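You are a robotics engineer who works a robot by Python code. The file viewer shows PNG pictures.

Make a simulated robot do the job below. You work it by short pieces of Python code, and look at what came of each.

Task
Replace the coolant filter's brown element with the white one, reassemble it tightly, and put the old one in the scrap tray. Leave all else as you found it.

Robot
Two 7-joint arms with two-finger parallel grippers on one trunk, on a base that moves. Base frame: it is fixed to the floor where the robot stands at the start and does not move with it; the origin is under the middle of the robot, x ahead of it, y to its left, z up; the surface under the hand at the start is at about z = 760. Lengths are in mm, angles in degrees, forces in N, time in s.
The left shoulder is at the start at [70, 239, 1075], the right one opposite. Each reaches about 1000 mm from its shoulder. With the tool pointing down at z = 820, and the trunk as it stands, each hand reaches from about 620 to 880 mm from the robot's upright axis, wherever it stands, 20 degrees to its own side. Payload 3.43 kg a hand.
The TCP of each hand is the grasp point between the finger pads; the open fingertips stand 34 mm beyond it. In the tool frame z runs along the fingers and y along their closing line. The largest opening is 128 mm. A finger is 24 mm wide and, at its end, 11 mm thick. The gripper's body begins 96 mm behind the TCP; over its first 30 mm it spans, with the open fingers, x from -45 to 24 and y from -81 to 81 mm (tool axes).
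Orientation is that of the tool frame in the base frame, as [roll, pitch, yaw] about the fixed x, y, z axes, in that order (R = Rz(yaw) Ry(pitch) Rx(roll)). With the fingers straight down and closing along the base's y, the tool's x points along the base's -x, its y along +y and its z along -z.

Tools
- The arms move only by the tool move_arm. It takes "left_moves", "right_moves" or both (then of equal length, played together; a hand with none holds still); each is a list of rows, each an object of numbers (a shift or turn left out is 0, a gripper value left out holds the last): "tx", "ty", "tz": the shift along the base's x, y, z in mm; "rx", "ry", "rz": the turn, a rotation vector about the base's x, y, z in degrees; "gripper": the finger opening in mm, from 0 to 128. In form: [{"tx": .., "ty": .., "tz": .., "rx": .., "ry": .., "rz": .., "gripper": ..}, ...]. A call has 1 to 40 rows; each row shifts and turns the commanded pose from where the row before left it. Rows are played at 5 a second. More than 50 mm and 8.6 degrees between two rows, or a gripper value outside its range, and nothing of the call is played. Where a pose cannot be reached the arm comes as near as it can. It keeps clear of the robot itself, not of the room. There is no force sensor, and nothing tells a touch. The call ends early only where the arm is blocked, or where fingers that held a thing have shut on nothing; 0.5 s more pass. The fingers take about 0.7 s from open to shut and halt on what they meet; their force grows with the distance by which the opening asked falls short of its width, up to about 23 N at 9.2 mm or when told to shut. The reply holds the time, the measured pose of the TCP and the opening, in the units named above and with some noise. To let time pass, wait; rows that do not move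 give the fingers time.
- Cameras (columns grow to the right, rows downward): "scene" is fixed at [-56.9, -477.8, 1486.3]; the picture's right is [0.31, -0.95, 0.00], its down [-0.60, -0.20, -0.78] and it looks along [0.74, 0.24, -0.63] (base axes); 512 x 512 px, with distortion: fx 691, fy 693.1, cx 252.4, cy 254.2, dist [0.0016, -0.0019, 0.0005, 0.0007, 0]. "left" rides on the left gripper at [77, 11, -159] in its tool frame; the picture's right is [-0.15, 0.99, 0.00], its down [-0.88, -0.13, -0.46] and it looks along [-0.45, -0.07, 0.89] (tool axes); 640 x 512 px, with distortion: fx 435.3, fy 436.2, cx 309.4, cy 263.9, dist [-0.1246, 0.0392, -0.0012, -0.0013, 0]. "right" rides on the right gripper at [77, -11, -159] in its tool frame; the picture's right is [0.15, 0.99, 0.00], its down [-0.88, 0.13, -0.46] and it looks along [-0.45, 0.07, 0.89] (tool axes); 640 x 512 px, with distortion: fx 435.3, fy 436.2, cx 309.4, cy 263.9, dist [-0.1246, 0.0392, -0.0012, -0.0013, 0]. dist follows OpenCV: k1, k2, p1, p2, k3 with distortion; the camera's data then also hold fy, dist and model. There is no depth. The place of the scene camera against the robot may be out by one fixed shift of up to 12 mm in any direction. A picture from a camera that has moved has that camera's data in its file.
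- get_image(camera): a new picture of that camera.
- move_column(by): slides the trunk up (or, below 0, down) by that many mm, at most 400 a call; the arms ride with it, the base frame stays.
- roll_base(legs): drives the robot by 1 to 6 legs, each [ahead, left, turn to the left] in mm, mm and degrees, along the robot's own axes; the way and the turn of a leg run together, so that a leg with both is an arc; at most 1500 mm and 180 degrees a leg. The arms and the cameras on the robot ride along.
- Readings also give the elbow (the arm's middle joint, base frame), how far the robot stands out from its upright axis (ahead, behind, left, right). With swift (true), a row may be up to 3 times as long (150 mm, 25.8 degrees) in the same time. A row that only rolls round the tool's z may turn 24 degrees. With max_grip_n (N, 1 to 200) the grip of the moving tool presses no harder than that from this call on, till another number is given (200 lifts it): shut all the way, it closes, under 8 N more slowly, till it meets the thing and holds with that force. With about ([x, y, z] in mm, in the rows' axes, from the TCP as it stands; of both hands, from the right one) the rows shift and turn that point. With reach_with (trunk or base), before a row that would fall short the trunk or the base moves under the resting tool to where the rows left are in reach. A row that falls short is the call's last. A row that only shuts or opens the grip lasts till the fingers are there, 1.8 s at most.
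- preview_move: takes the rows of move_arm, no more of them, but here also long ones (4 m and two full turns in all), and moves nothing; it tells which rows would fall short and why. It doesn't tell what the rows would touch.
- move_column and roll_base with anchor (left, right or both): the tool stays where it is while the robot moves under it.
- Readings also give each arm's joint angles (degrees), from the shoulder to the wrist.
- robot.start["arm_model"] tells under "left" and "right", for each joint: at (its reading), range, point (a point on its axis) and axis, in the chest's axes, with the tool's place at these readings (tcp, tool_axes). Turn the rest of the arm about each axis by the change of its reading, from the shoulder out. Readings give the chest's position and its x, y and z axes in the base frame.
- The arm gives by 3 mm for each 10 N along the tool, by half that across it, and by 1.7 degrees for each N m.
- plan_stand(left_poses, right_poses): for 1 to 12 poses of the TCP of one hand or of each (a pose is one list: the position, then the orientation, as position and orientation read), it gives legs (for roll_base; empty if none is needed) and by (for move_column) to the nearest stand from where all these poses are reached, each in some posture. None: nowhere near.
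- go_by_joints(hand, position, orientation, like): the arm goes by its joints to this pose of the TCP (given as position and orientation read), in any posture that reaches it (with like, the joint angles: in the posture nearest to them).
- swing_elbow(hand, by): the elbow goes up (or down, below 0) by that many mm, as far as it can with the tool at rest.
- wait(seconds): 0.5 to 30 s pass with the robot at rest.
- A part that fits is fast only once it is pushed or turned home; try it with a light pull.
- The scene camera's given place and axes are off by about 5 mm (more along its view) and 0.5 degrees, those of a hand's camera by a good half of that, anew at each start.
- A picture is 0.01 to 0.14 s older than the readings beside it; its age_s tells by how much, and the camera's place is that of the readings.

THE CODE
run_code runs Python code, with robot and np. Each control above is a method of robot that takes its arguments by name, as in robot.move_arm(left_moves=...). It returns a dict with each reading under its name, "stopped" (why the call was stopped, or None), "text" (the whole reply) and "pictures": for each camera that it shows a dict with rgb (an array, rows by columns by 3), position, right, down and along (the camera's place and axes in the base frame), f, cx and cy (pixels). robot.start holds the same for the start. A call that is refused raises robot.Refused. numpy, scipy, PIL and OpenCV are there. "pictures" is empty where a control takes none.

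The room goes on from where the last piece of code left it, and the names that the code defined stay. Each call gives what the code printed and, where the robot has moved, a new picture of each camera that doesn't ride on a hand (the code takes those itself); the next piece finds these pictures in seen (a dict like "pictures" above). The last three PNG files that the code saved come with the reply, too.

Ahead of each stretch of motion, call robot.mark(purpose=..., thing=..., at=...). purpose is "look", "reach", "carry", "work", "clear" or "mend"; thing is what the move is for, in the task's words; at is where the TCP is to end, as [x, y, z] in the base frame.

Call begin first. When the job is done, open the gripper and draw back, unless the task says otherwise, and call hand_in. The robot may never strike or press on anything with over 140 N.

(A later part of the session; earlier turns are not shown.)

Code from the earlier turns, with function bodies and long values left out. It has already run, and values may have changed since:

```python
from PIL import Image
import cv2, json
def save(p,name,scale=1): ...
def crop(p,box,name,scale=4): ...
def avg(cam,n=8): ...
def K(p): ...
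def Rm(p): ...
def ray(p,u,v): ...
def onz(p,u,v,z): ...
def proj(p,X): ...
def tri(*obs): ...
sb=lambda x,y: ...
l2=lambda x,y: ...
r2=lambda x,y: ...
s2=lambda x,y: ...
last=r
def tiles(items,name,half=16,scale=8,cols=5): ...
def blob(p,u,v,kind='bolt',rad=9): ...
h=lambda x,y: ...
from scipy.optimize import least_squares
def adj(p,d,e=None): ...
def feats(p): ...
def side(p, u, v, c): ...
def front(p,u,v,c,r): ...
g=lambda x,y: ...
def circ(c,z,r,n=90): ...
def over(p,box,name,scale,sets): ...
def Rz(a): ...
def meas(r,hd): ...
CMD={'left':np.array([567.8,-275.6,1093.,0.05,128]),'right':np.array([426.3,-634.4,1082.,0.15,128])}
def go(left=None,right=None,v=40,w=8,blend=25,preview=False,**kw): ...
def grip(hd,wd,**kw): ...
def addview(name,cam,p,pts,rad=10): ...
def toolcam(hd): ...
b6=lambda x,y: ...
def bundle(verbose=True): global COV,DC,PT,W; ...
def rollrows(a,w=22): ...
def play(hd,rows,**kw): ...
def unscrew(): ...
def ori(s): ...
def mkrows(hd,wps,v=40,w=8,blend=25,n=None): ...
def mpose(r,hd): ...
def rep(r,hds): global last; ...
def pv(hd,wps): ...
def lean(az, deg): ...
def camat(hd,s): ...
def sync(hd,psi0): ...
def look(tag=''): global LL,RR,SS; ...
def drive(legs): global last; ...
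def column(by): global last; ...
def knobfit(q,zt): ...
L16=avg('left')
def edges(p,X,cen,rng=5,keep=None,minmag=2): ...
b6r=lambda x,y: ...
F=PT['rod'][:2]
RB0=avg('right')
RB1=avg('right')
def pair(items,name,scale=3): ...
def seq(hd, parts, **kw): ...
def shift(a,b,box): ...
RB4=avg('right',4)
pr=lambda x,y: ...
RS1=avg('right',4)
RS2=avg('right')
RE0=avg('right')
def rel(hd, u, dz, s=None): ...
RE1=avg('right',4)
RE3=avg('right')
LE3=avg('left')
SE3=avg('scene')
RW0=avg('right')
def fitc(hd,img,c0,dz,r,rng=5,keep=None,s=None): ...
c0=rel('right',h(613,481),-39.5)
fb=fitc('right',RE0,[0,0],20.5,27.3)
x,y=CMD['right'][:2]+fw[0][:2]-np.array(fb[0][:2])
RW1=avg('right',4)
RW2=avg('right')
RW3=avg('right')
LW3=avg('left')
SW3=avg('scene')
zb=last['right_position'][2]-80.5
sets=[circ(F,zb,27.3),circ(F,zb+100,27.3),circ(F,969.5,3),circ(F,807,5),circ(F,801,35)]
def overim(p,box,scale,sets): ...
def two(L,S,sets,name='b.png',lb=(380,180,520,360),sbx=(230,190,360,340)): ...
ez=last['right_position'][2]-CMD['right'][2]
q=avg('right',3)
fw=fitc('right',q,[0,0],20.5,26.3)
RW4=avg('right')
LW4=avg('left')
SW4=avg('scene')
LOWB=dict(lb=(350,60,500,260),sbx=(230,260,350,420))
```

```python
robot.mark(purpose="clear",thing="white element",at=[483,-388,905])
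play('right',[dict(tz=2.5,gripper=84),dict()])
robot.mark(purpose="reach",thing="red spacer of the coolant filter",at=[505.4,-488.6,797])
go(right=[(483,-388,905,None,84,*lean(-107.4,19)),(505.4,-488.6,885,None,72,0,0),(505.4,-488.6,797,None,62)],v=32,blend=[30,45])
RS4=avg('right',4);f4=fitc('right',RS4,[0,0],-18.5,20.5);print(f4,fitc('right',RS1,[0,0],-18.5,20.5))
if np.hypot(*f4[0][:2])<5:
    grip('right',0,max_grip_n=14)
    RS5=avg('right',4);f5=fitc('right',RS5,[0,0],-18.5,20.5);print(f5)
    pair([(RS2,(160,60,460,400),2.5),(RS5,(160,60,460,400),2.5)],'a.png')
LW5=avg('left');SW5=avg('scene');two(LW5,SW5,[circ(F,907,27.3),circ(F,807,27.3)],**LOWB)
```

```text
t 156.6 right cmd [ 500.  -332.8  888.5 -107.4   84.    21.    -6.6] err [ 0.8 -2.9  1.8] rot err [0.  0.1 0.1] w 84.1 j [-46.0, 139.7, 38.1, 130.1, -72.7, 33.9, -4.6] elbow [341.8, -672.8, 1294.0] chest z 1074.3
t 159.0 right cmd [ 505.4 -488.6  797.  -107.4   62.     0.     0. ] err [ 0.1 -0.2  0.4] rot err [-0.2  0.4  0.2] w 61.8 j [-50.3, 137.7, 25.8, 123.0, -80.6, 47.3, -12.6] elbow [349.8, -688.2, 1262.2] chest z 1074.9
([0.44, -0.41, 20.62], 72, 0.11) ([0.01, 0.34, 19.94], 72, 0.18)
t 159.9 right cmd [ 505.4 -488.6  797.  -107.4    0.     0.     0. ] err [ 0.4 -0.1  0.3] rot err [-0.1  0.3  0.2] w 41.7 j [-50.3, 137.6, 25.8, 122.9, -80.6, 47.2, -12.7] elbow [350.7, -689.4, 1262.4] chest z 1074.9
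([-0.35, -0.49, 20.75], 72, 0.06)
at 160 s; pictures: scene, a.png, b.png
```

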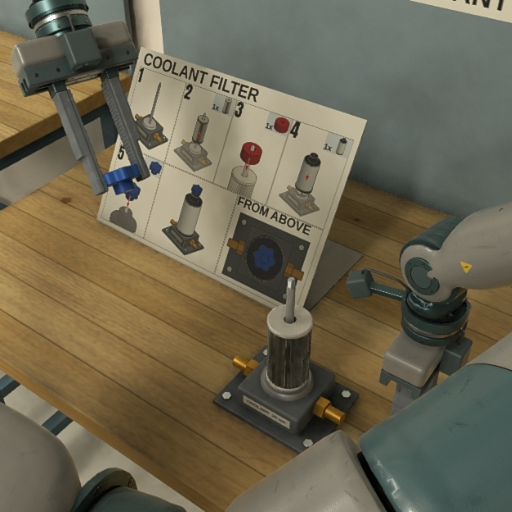

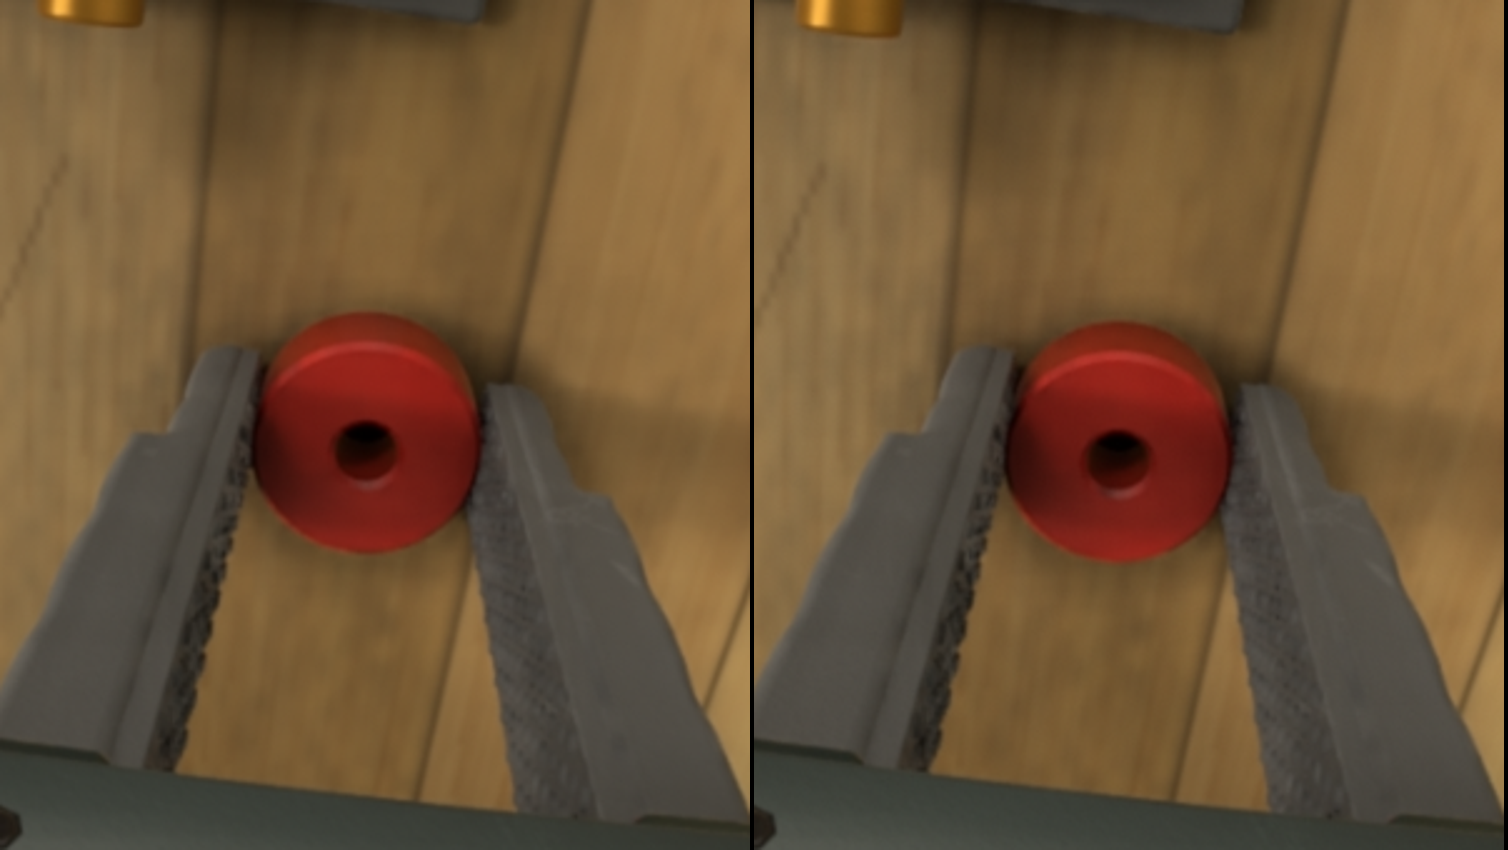

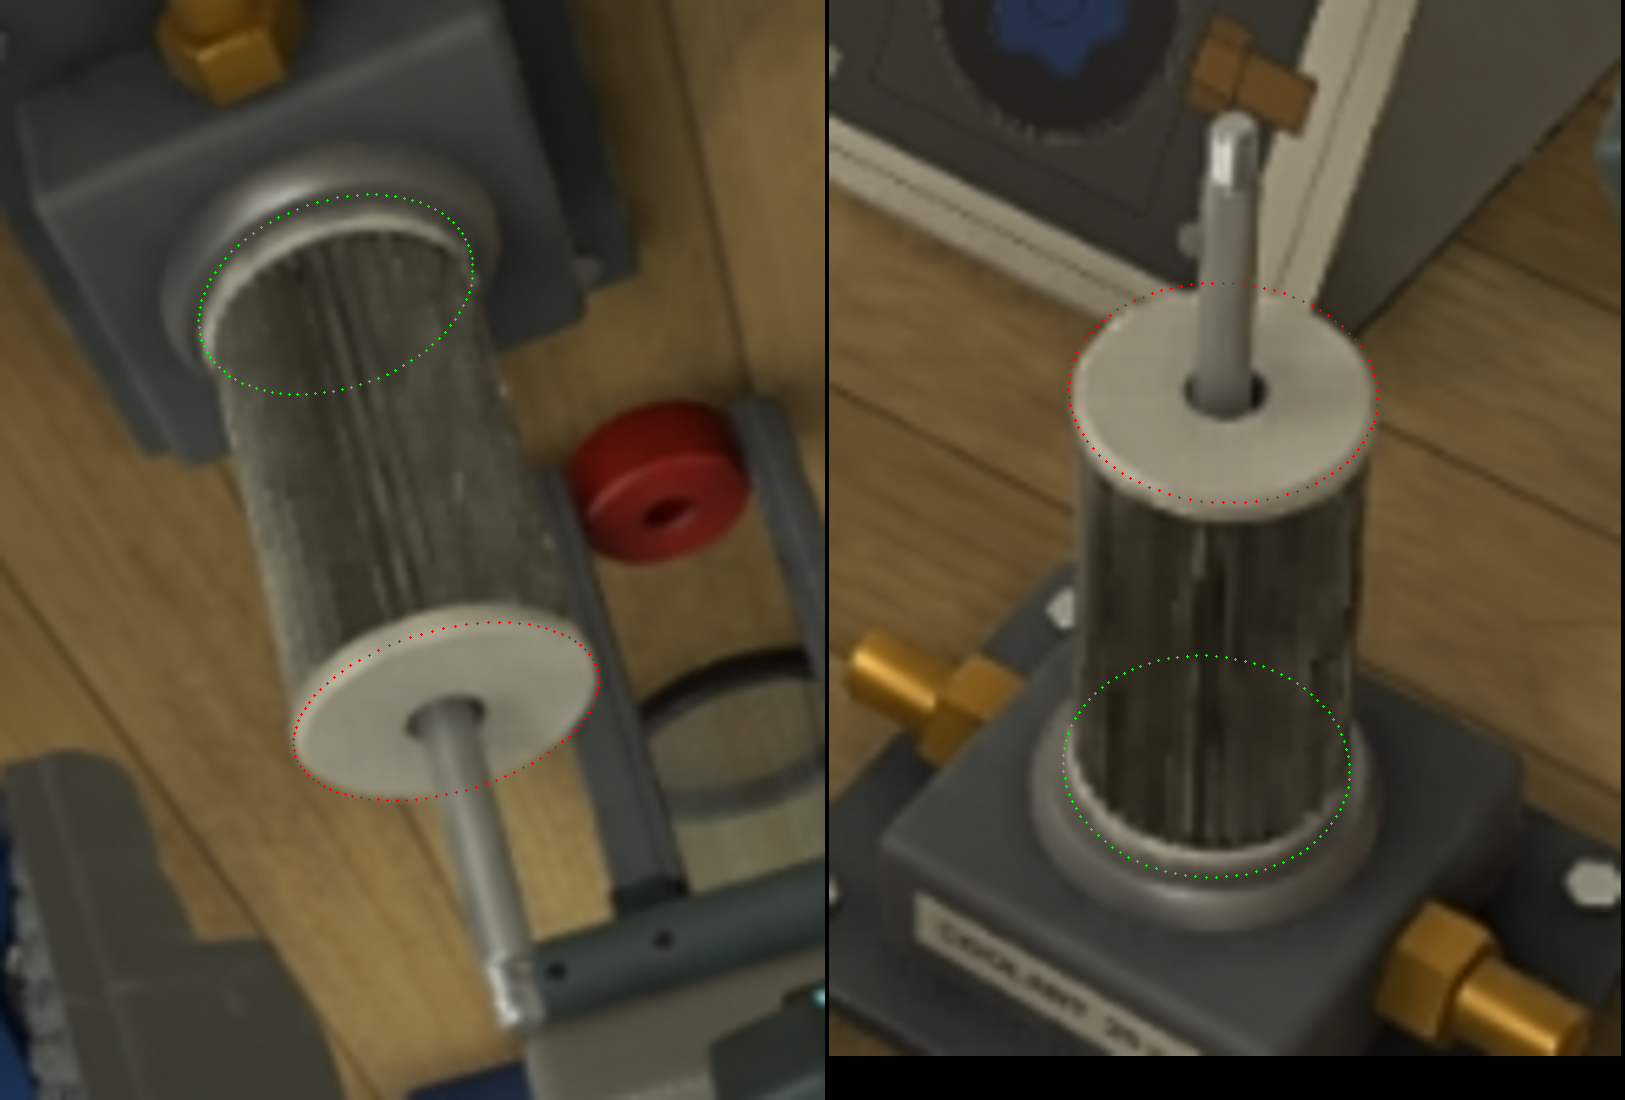

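```python
robot.mark(purpose="carry",thing="red spacer of the coolant filter",at=[500.6,-331.2,944])
go(right=[(505,-485,950),(503,-420,1040),(500.6,-331.2,1040),(500.6,-331.2,1013)],v=36,blend=[50,40,18])
RS6=avg('right');LS6=avg('left');SS6=avg('scene');zb=last['right_position'][2]-37.3
two(LS6,SS6,[circ(F,zb,20.7),circ(F,zb+19,20.7),circ(F,zb+19,6.5)])
crop(RS6,(220,100,390,320),'a.png',4.5)
```

```text
t 162.8 right cmd [ 500.6 -331.2 1013.  -107.4    0.     0.     0. ] err [ 1.3 -0.5  1. ] rot err [-0.1  0.4  0.2] w 41.7 j [-45.0, 145.9, 60.7, 117.4, -57.3, 74.3, -4.0] elbow [353.2, -625.9, 1326.0] chest z 1074.9
at 163 s; pictures: scene, b.png, a.png
```

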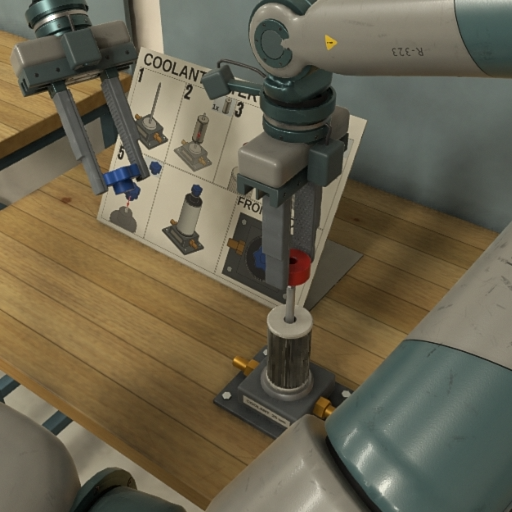

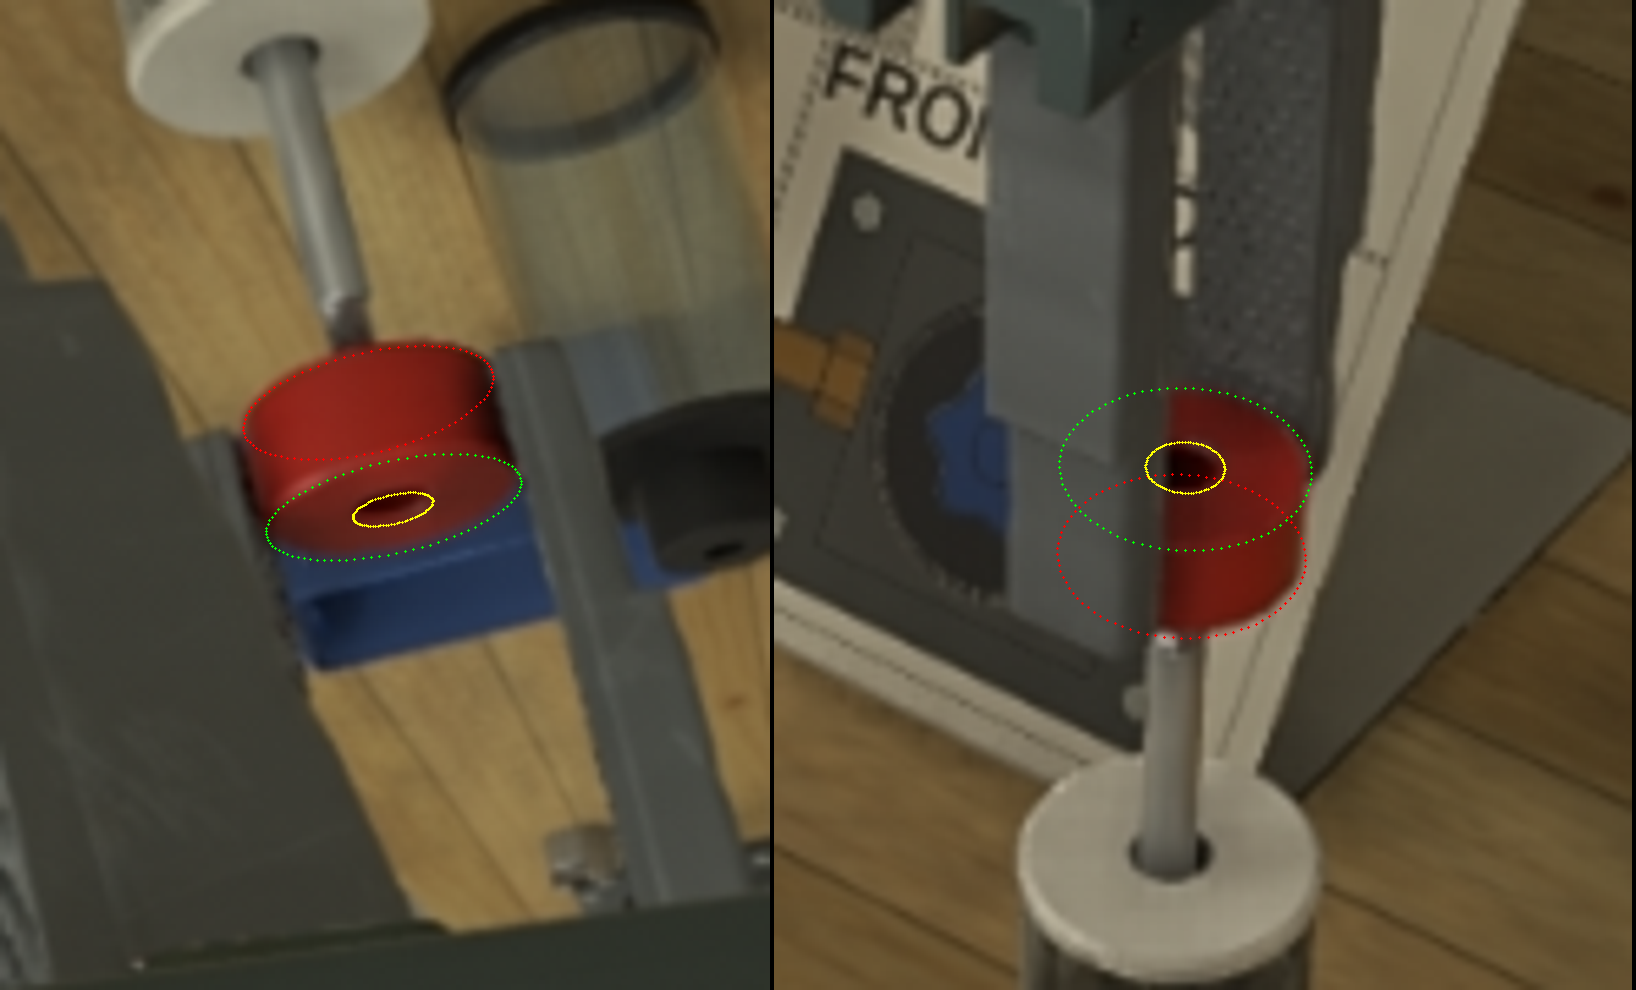

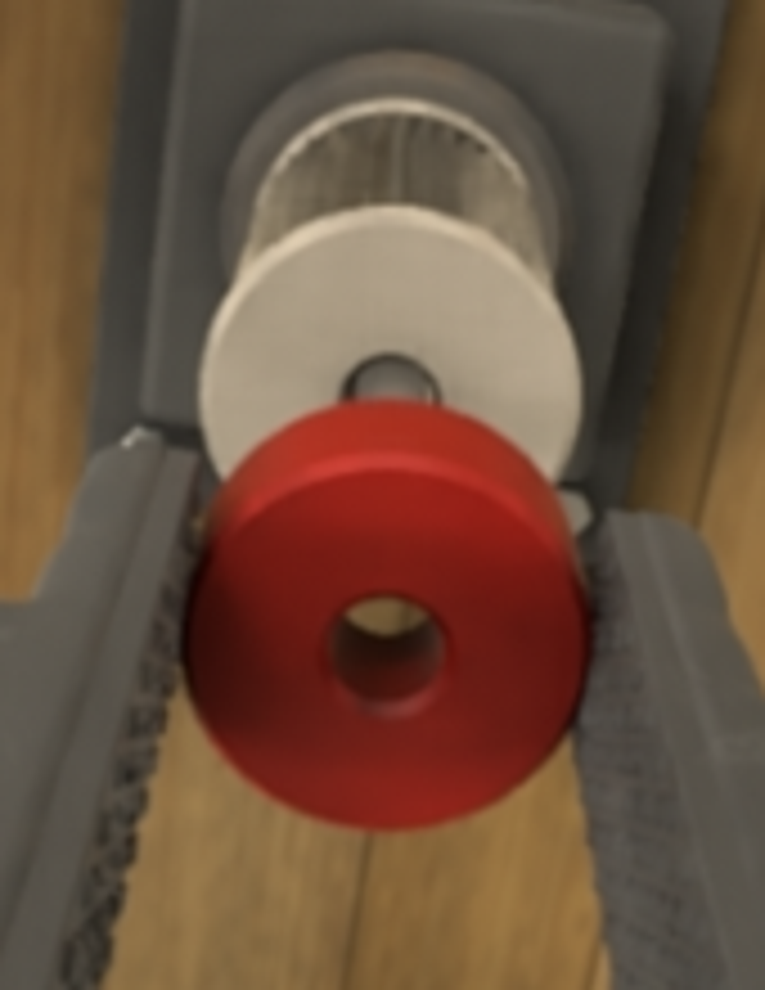

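```python
go(right=[(500.5,-331.6,1008),(500.5,-331.6,986)],v=6,blend=2)
if last['right_position'][2]-CMD['right'][2]<3:
    seq('right',[([(500.5,-331.4,942)],dict(v=10))])
RS7=avg('right');LS7=avg('left');SS7=avg('scene')
two(LS7,SS7,[circ(F,907,20.5),circ(F,926,20.5)],**LOWB)
pair([(RS1,(160,60,460,400),2.5),(RS7,(160,60,460,400),2.5)],'a.png')
```

```text
t 164.6 right cmd [ 500.5 -331.6  986.  -107.4    0.     0.     0. ] err [-0.3 -1.2  1. ] rot err [-0.2  0.5  0.2] w 41.7 j [-46.5, 146.1, 58.8, 119.5, -60.0, 71.3, -2.5] elbow [363.8, -629.0, 1319.0] chest z 1074.9
t 166.5 right cmd [ 500.5 -331.4  942.  -107.4    0.     0.     0. ] err [ 1.3 -0.5  3.4] rot err [-0.1  0.   0.2] w 41.7 j [-49.9, 146.5, 56.7, 121.6, -65.0, 67.4, 0.2] elbow [375.6, -625.9, 1301.0] chest z 1074.5
at 166 s; pictures: scene, b.png, a.png
```

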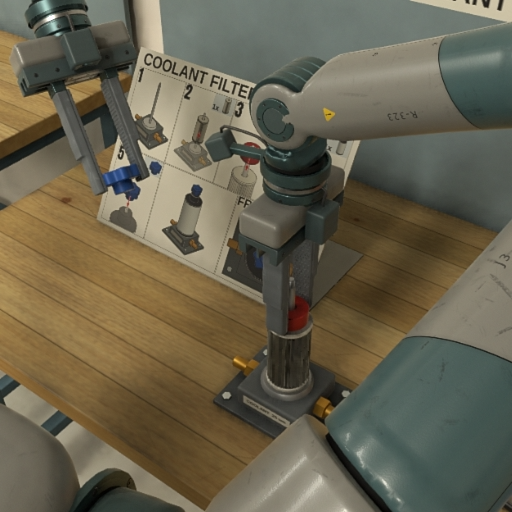

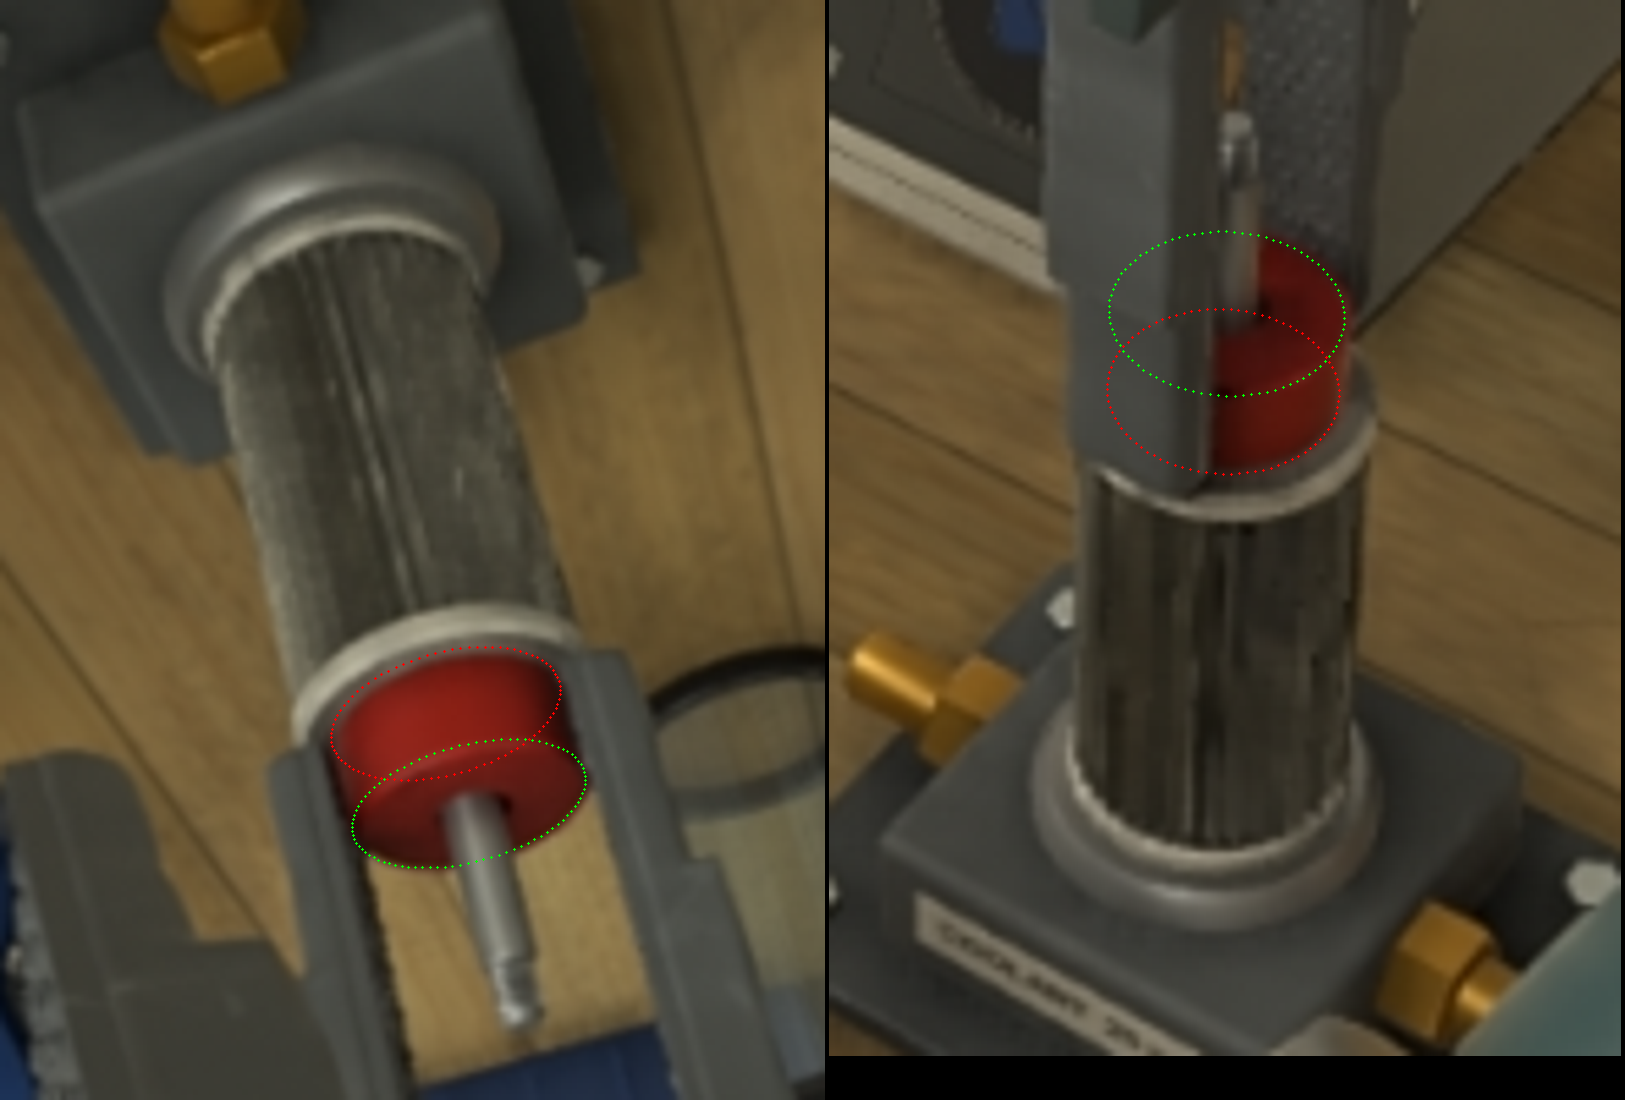

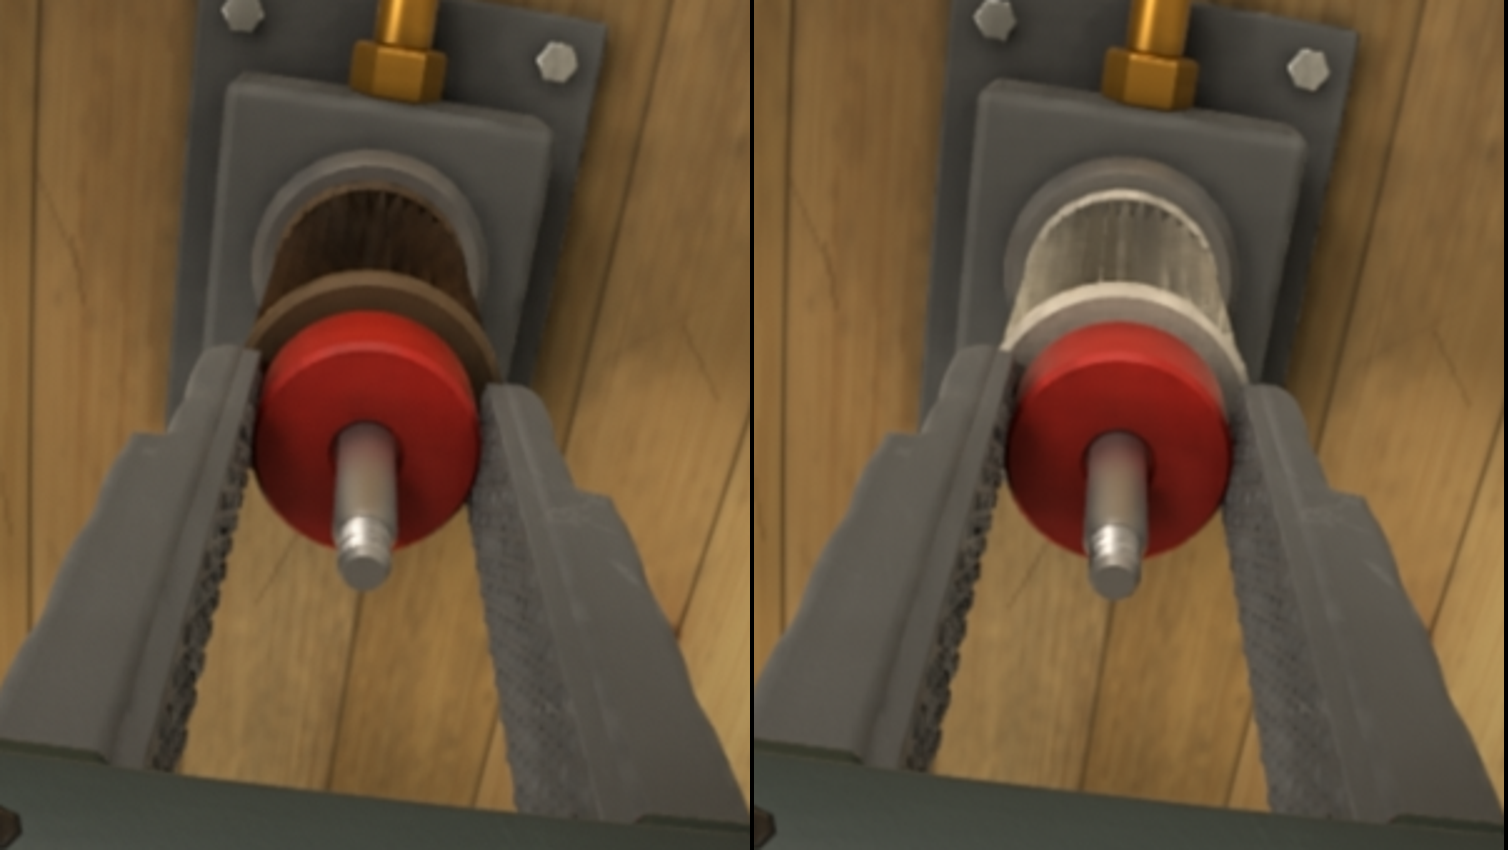

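```python
robot.mark(purpose="clear",thing="red spacer of the coolant filter",at=[484,-385,965])
play('right',[dict(tz=3,gripper=72),dict()])
robot.mark(purpose="reach",thing="bowl of the coolant filter",at=[466,-631.2,874.5])
go(right=[(484,-385,965,None,100),(466+15,-631.2+55,950,None,112),(466,-631.2,905,None,108),(466,-631.2,874.5,None,100)],v=36,blend=[30,30,15])
RB5=avg('right',4)
a=np.linspace(0,2*np.pi,72,endpoint=False)
print([fitc('right',p,[0,0],43,5.8,4)[0] for p in (RB1,RB4,RB5)],[fitc('right',p,[0,0],19,38,5)[0] for p in (RB1,RB4,RB5)])
pair([(RB4,(160,60,460,400),2.5),(RB5,(160,60,460,400),2.5)],'a.png')
```

```text
t 167.3 right cmd [ 500.5 -331.4  945.  -107.4   72.     0.     0. ] err [ 0.3 -1.2  1.3] rot err [-0.1  0.1  0.2] w 71.5 j [-49.8, 146.4, 56.6, 121.8, -64.9, 67.4, 0.3] elbow [376.7, -626.9, 1299.6] chest z 1074.3
t 170.1 right cmd [ 466.  -631.2  874.5 -107.4  100.     0.     0. ] err [ 2.3 -3.2 -1. ] rot err [-0.  -0.1  0.1] w 100.2 j [-42.5, 104.7, 40.9, 120.5, -82.2, 82.3, -33.4] elbow [184.4, -822.1, 1151.2] chest z 1073.4
[[-0.31, -0.42, 5.65], [-0.17, -0.85, 5.67], [-0.88, 0.31, 5.71]] [[0.03, 1.04, 38.12], [0.18, 0.28, 38.04], [-0.69, 1.47, 38.21]]
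at 170 s; pictures: scene, a.png
```

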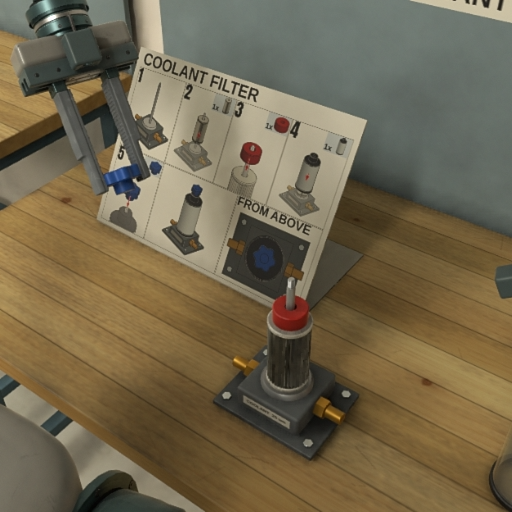

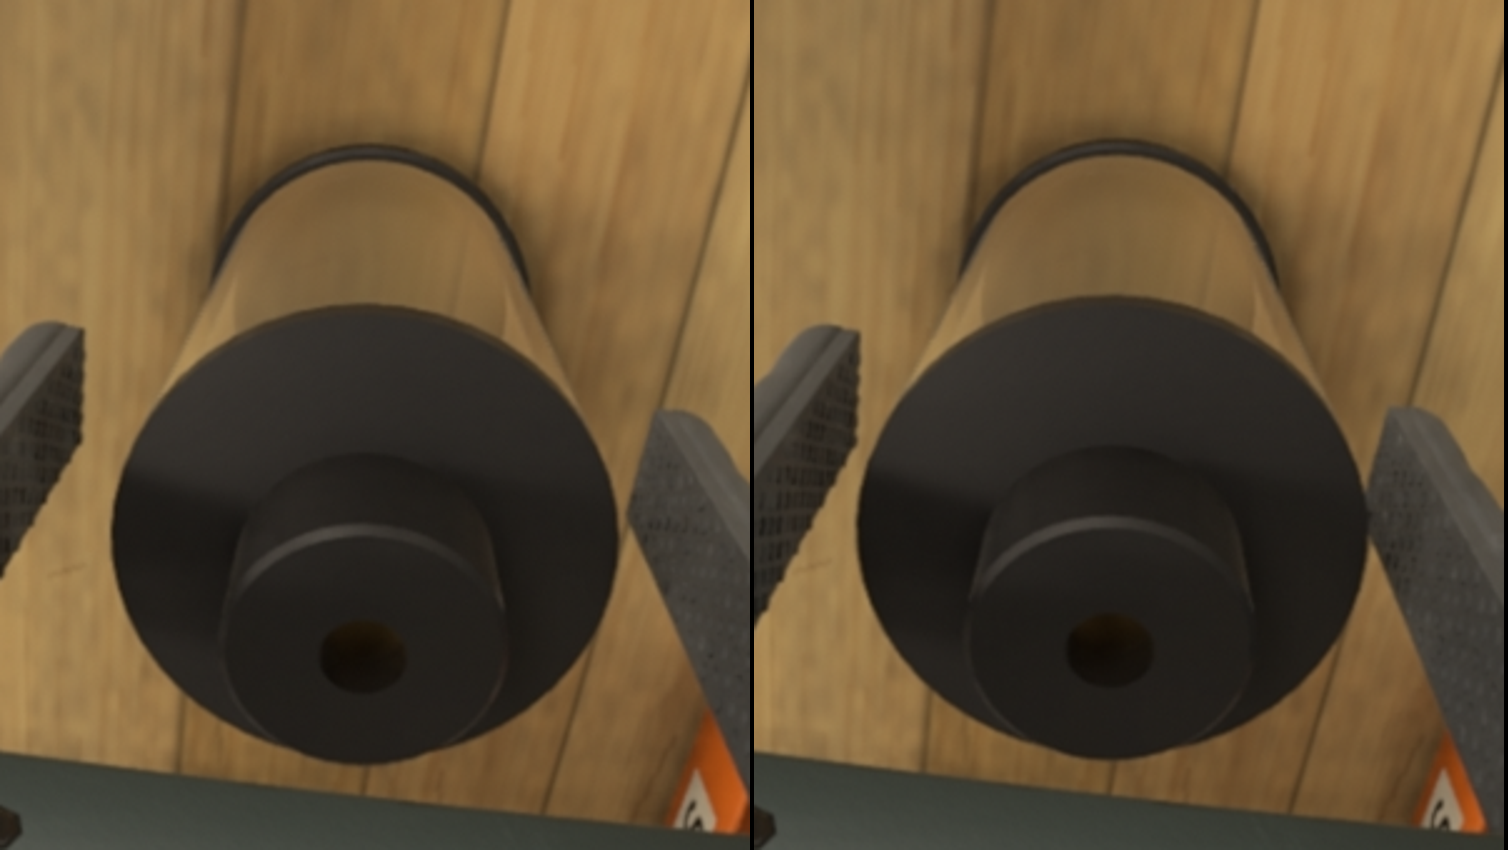

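```python
grip('right',0,max_grip_n=18)
RB6=avg('right',4);f6=fitc('right',RB6,[0,0],43,5.8,4)[0];print(f6)
x,y=np.array([500.4,-332.5])-(np.array(f6[:2])-[-.31,-.42])
robot.mark(purpose="carry",thing="bowl of the coolant filter",at=[float(x),float(y),915])
seq('right',[([(466,-631,1090),(x,y,1130),(x,y,1075)],dict(v=36,blend=[100,25])),([(x,y,961)],dict(v=20))])
RB7=avg('right');LB7=avg('left');SB7=avg('scene');dz=last['right_position'][2]-914.6
print(fitc('right',RB7,[0,0],43,5.8,4)[0])
two(LB7,SB7,[circ(F,958+dz,19),circ(F,958+dz,5.7),circ(F,934+dz,38.2),circ(F,802+dz,41)],lb=(360,90,520,310),sbx=(230,210,360,390))
pair([(RB1,(160,60,460,400),2.5),(RB7,(160,60,460,400),2.5)],'a.png')
```

```text
t 171.5 right cmd [ 466.  -631.2  874.5 -107.4    0.     0.     0. ] err [ 2.1 -3.1 -0.9] rot err [0.  0.  0.1] w 76.2 j [-42.4, 104.7, 40.9, 120.5, -82.1, 82.3, -33.4] elbow [184.4, -822.1, 1151.2] chest z 1073.5
[0.04, 0.35, 5.71]
t 177.0 right cmd [ 500.  -333.3  961.  -107.4    0.     0.     0. ] err [ 1.3 -0.7  1.9] rot err [-0.2  0.1  0.2] w 76.2 j [-48.0, 146.2, 57.1, 121.1, -62.8, 68.7, -1.2] elbow [368.1, -625.7, 1311.7] chest z 1073.2
[0.05, 0.33, 5.72]
at 177 s; pictures: scene, b.png, a.png
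```

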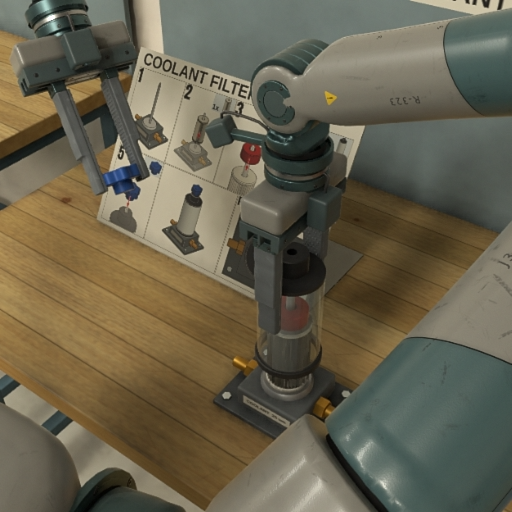

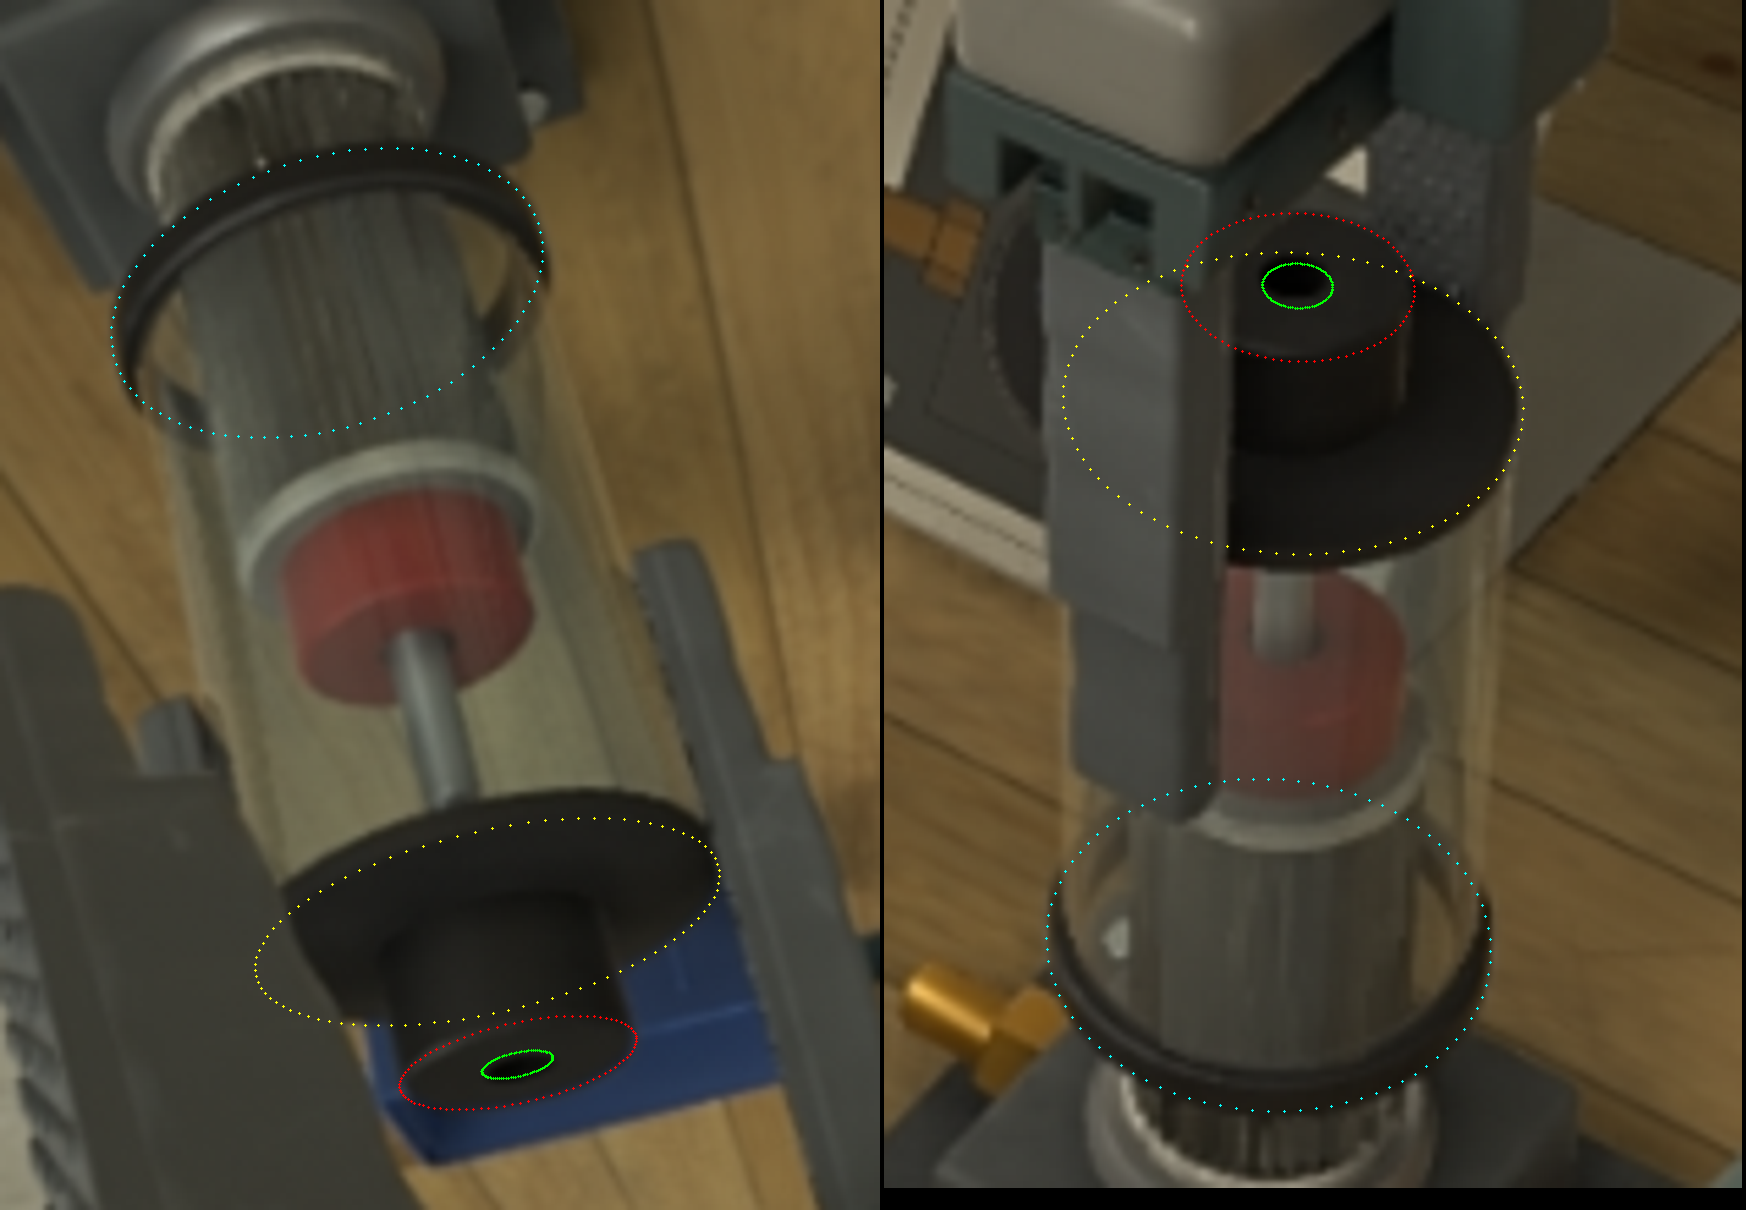

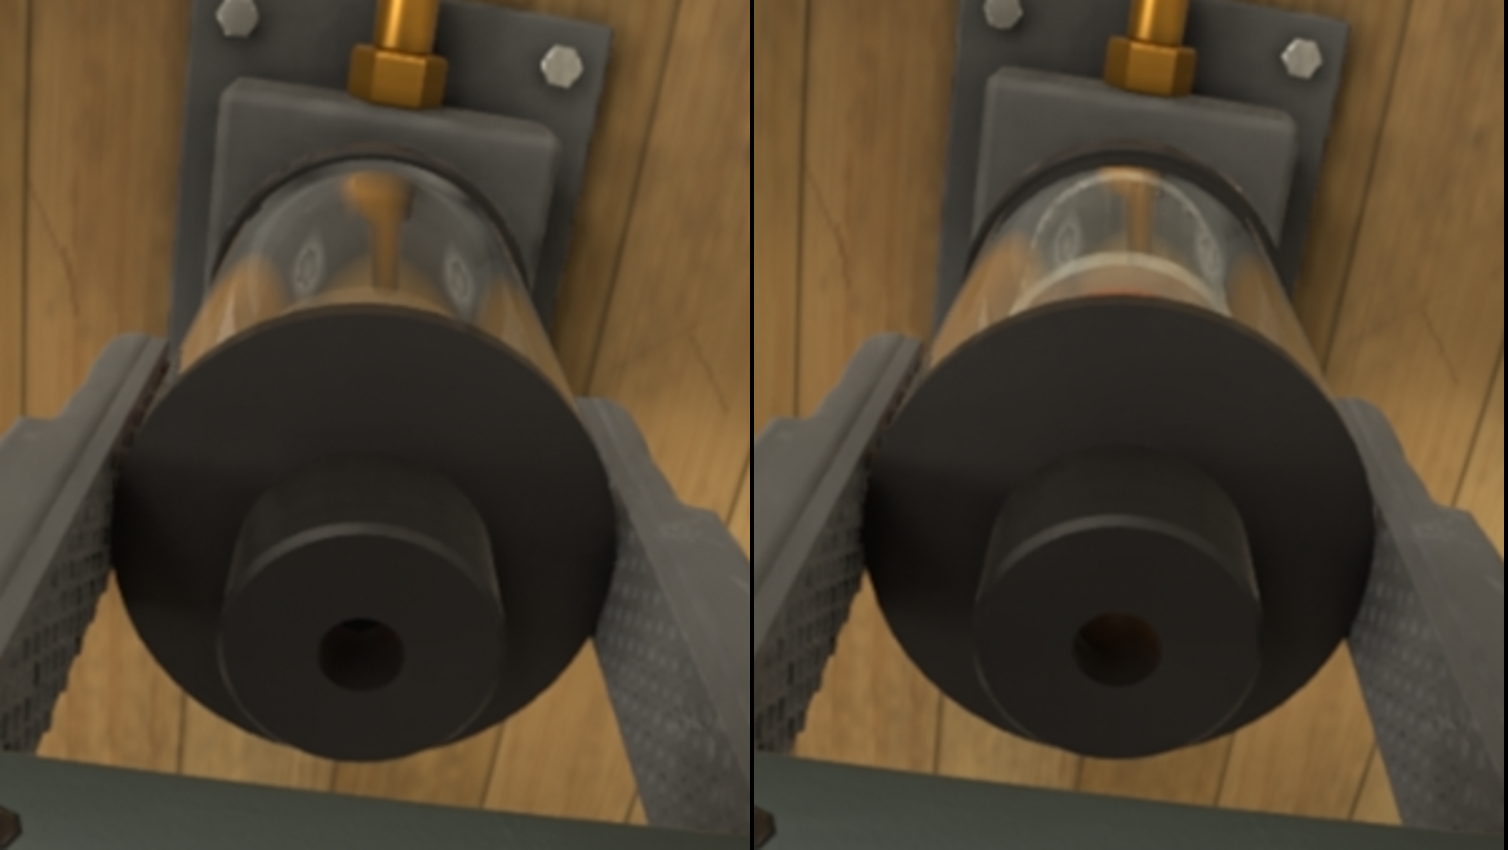

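```python
go(right=[(x,y,933)],v=6)
if last['right_position'][2]-CMD['right'][2]<3.5:
    go(right=[(x,y,910)],v=6)
RB8=avg('right');LB8=avg('left');SB8=avg('scene')
print(fitc('right',RB8,[0,0],19,38,5)[0])
two(LB8,SB8,[circ(F,958,19),circ(F,934,38.2),circ(F,802,41)],**LOWB)
pair([(RB0,(160,60,460,400),2.5),(RB8,(160,60,460,400),2.5)],'a.png')
```

```text
t 178.7 right cmd [ 500.  -333.3  933.  -107.4    0.     0.     0. ] err [ 0.7 -2.1  1.6] rot err [-0.2  0.1  0.2] w 76.2 j [-50.5, 146.4, 55.8, 122.4, -66.3, 66.3, 0.7] elbow [381.0, -629.7, 1296.5] chest z 1073.4
t 180.2 right cmd [ 500.  -333.3  910.  -107.4    0.     0.     0. ] err [ 1.8 -2.2  4.8] rot err [-0.1  0.   0.2] w 76.2 j [-52.6, 146.5, 55.2, 122.9, -69.0, 64.8, 2.1] elbow [387.1, -624.6, 1284.0] chest z 1074.1
[0.31, 1.21, 38.09]
at 180 s; pictures: scene, b.png, a.png
```

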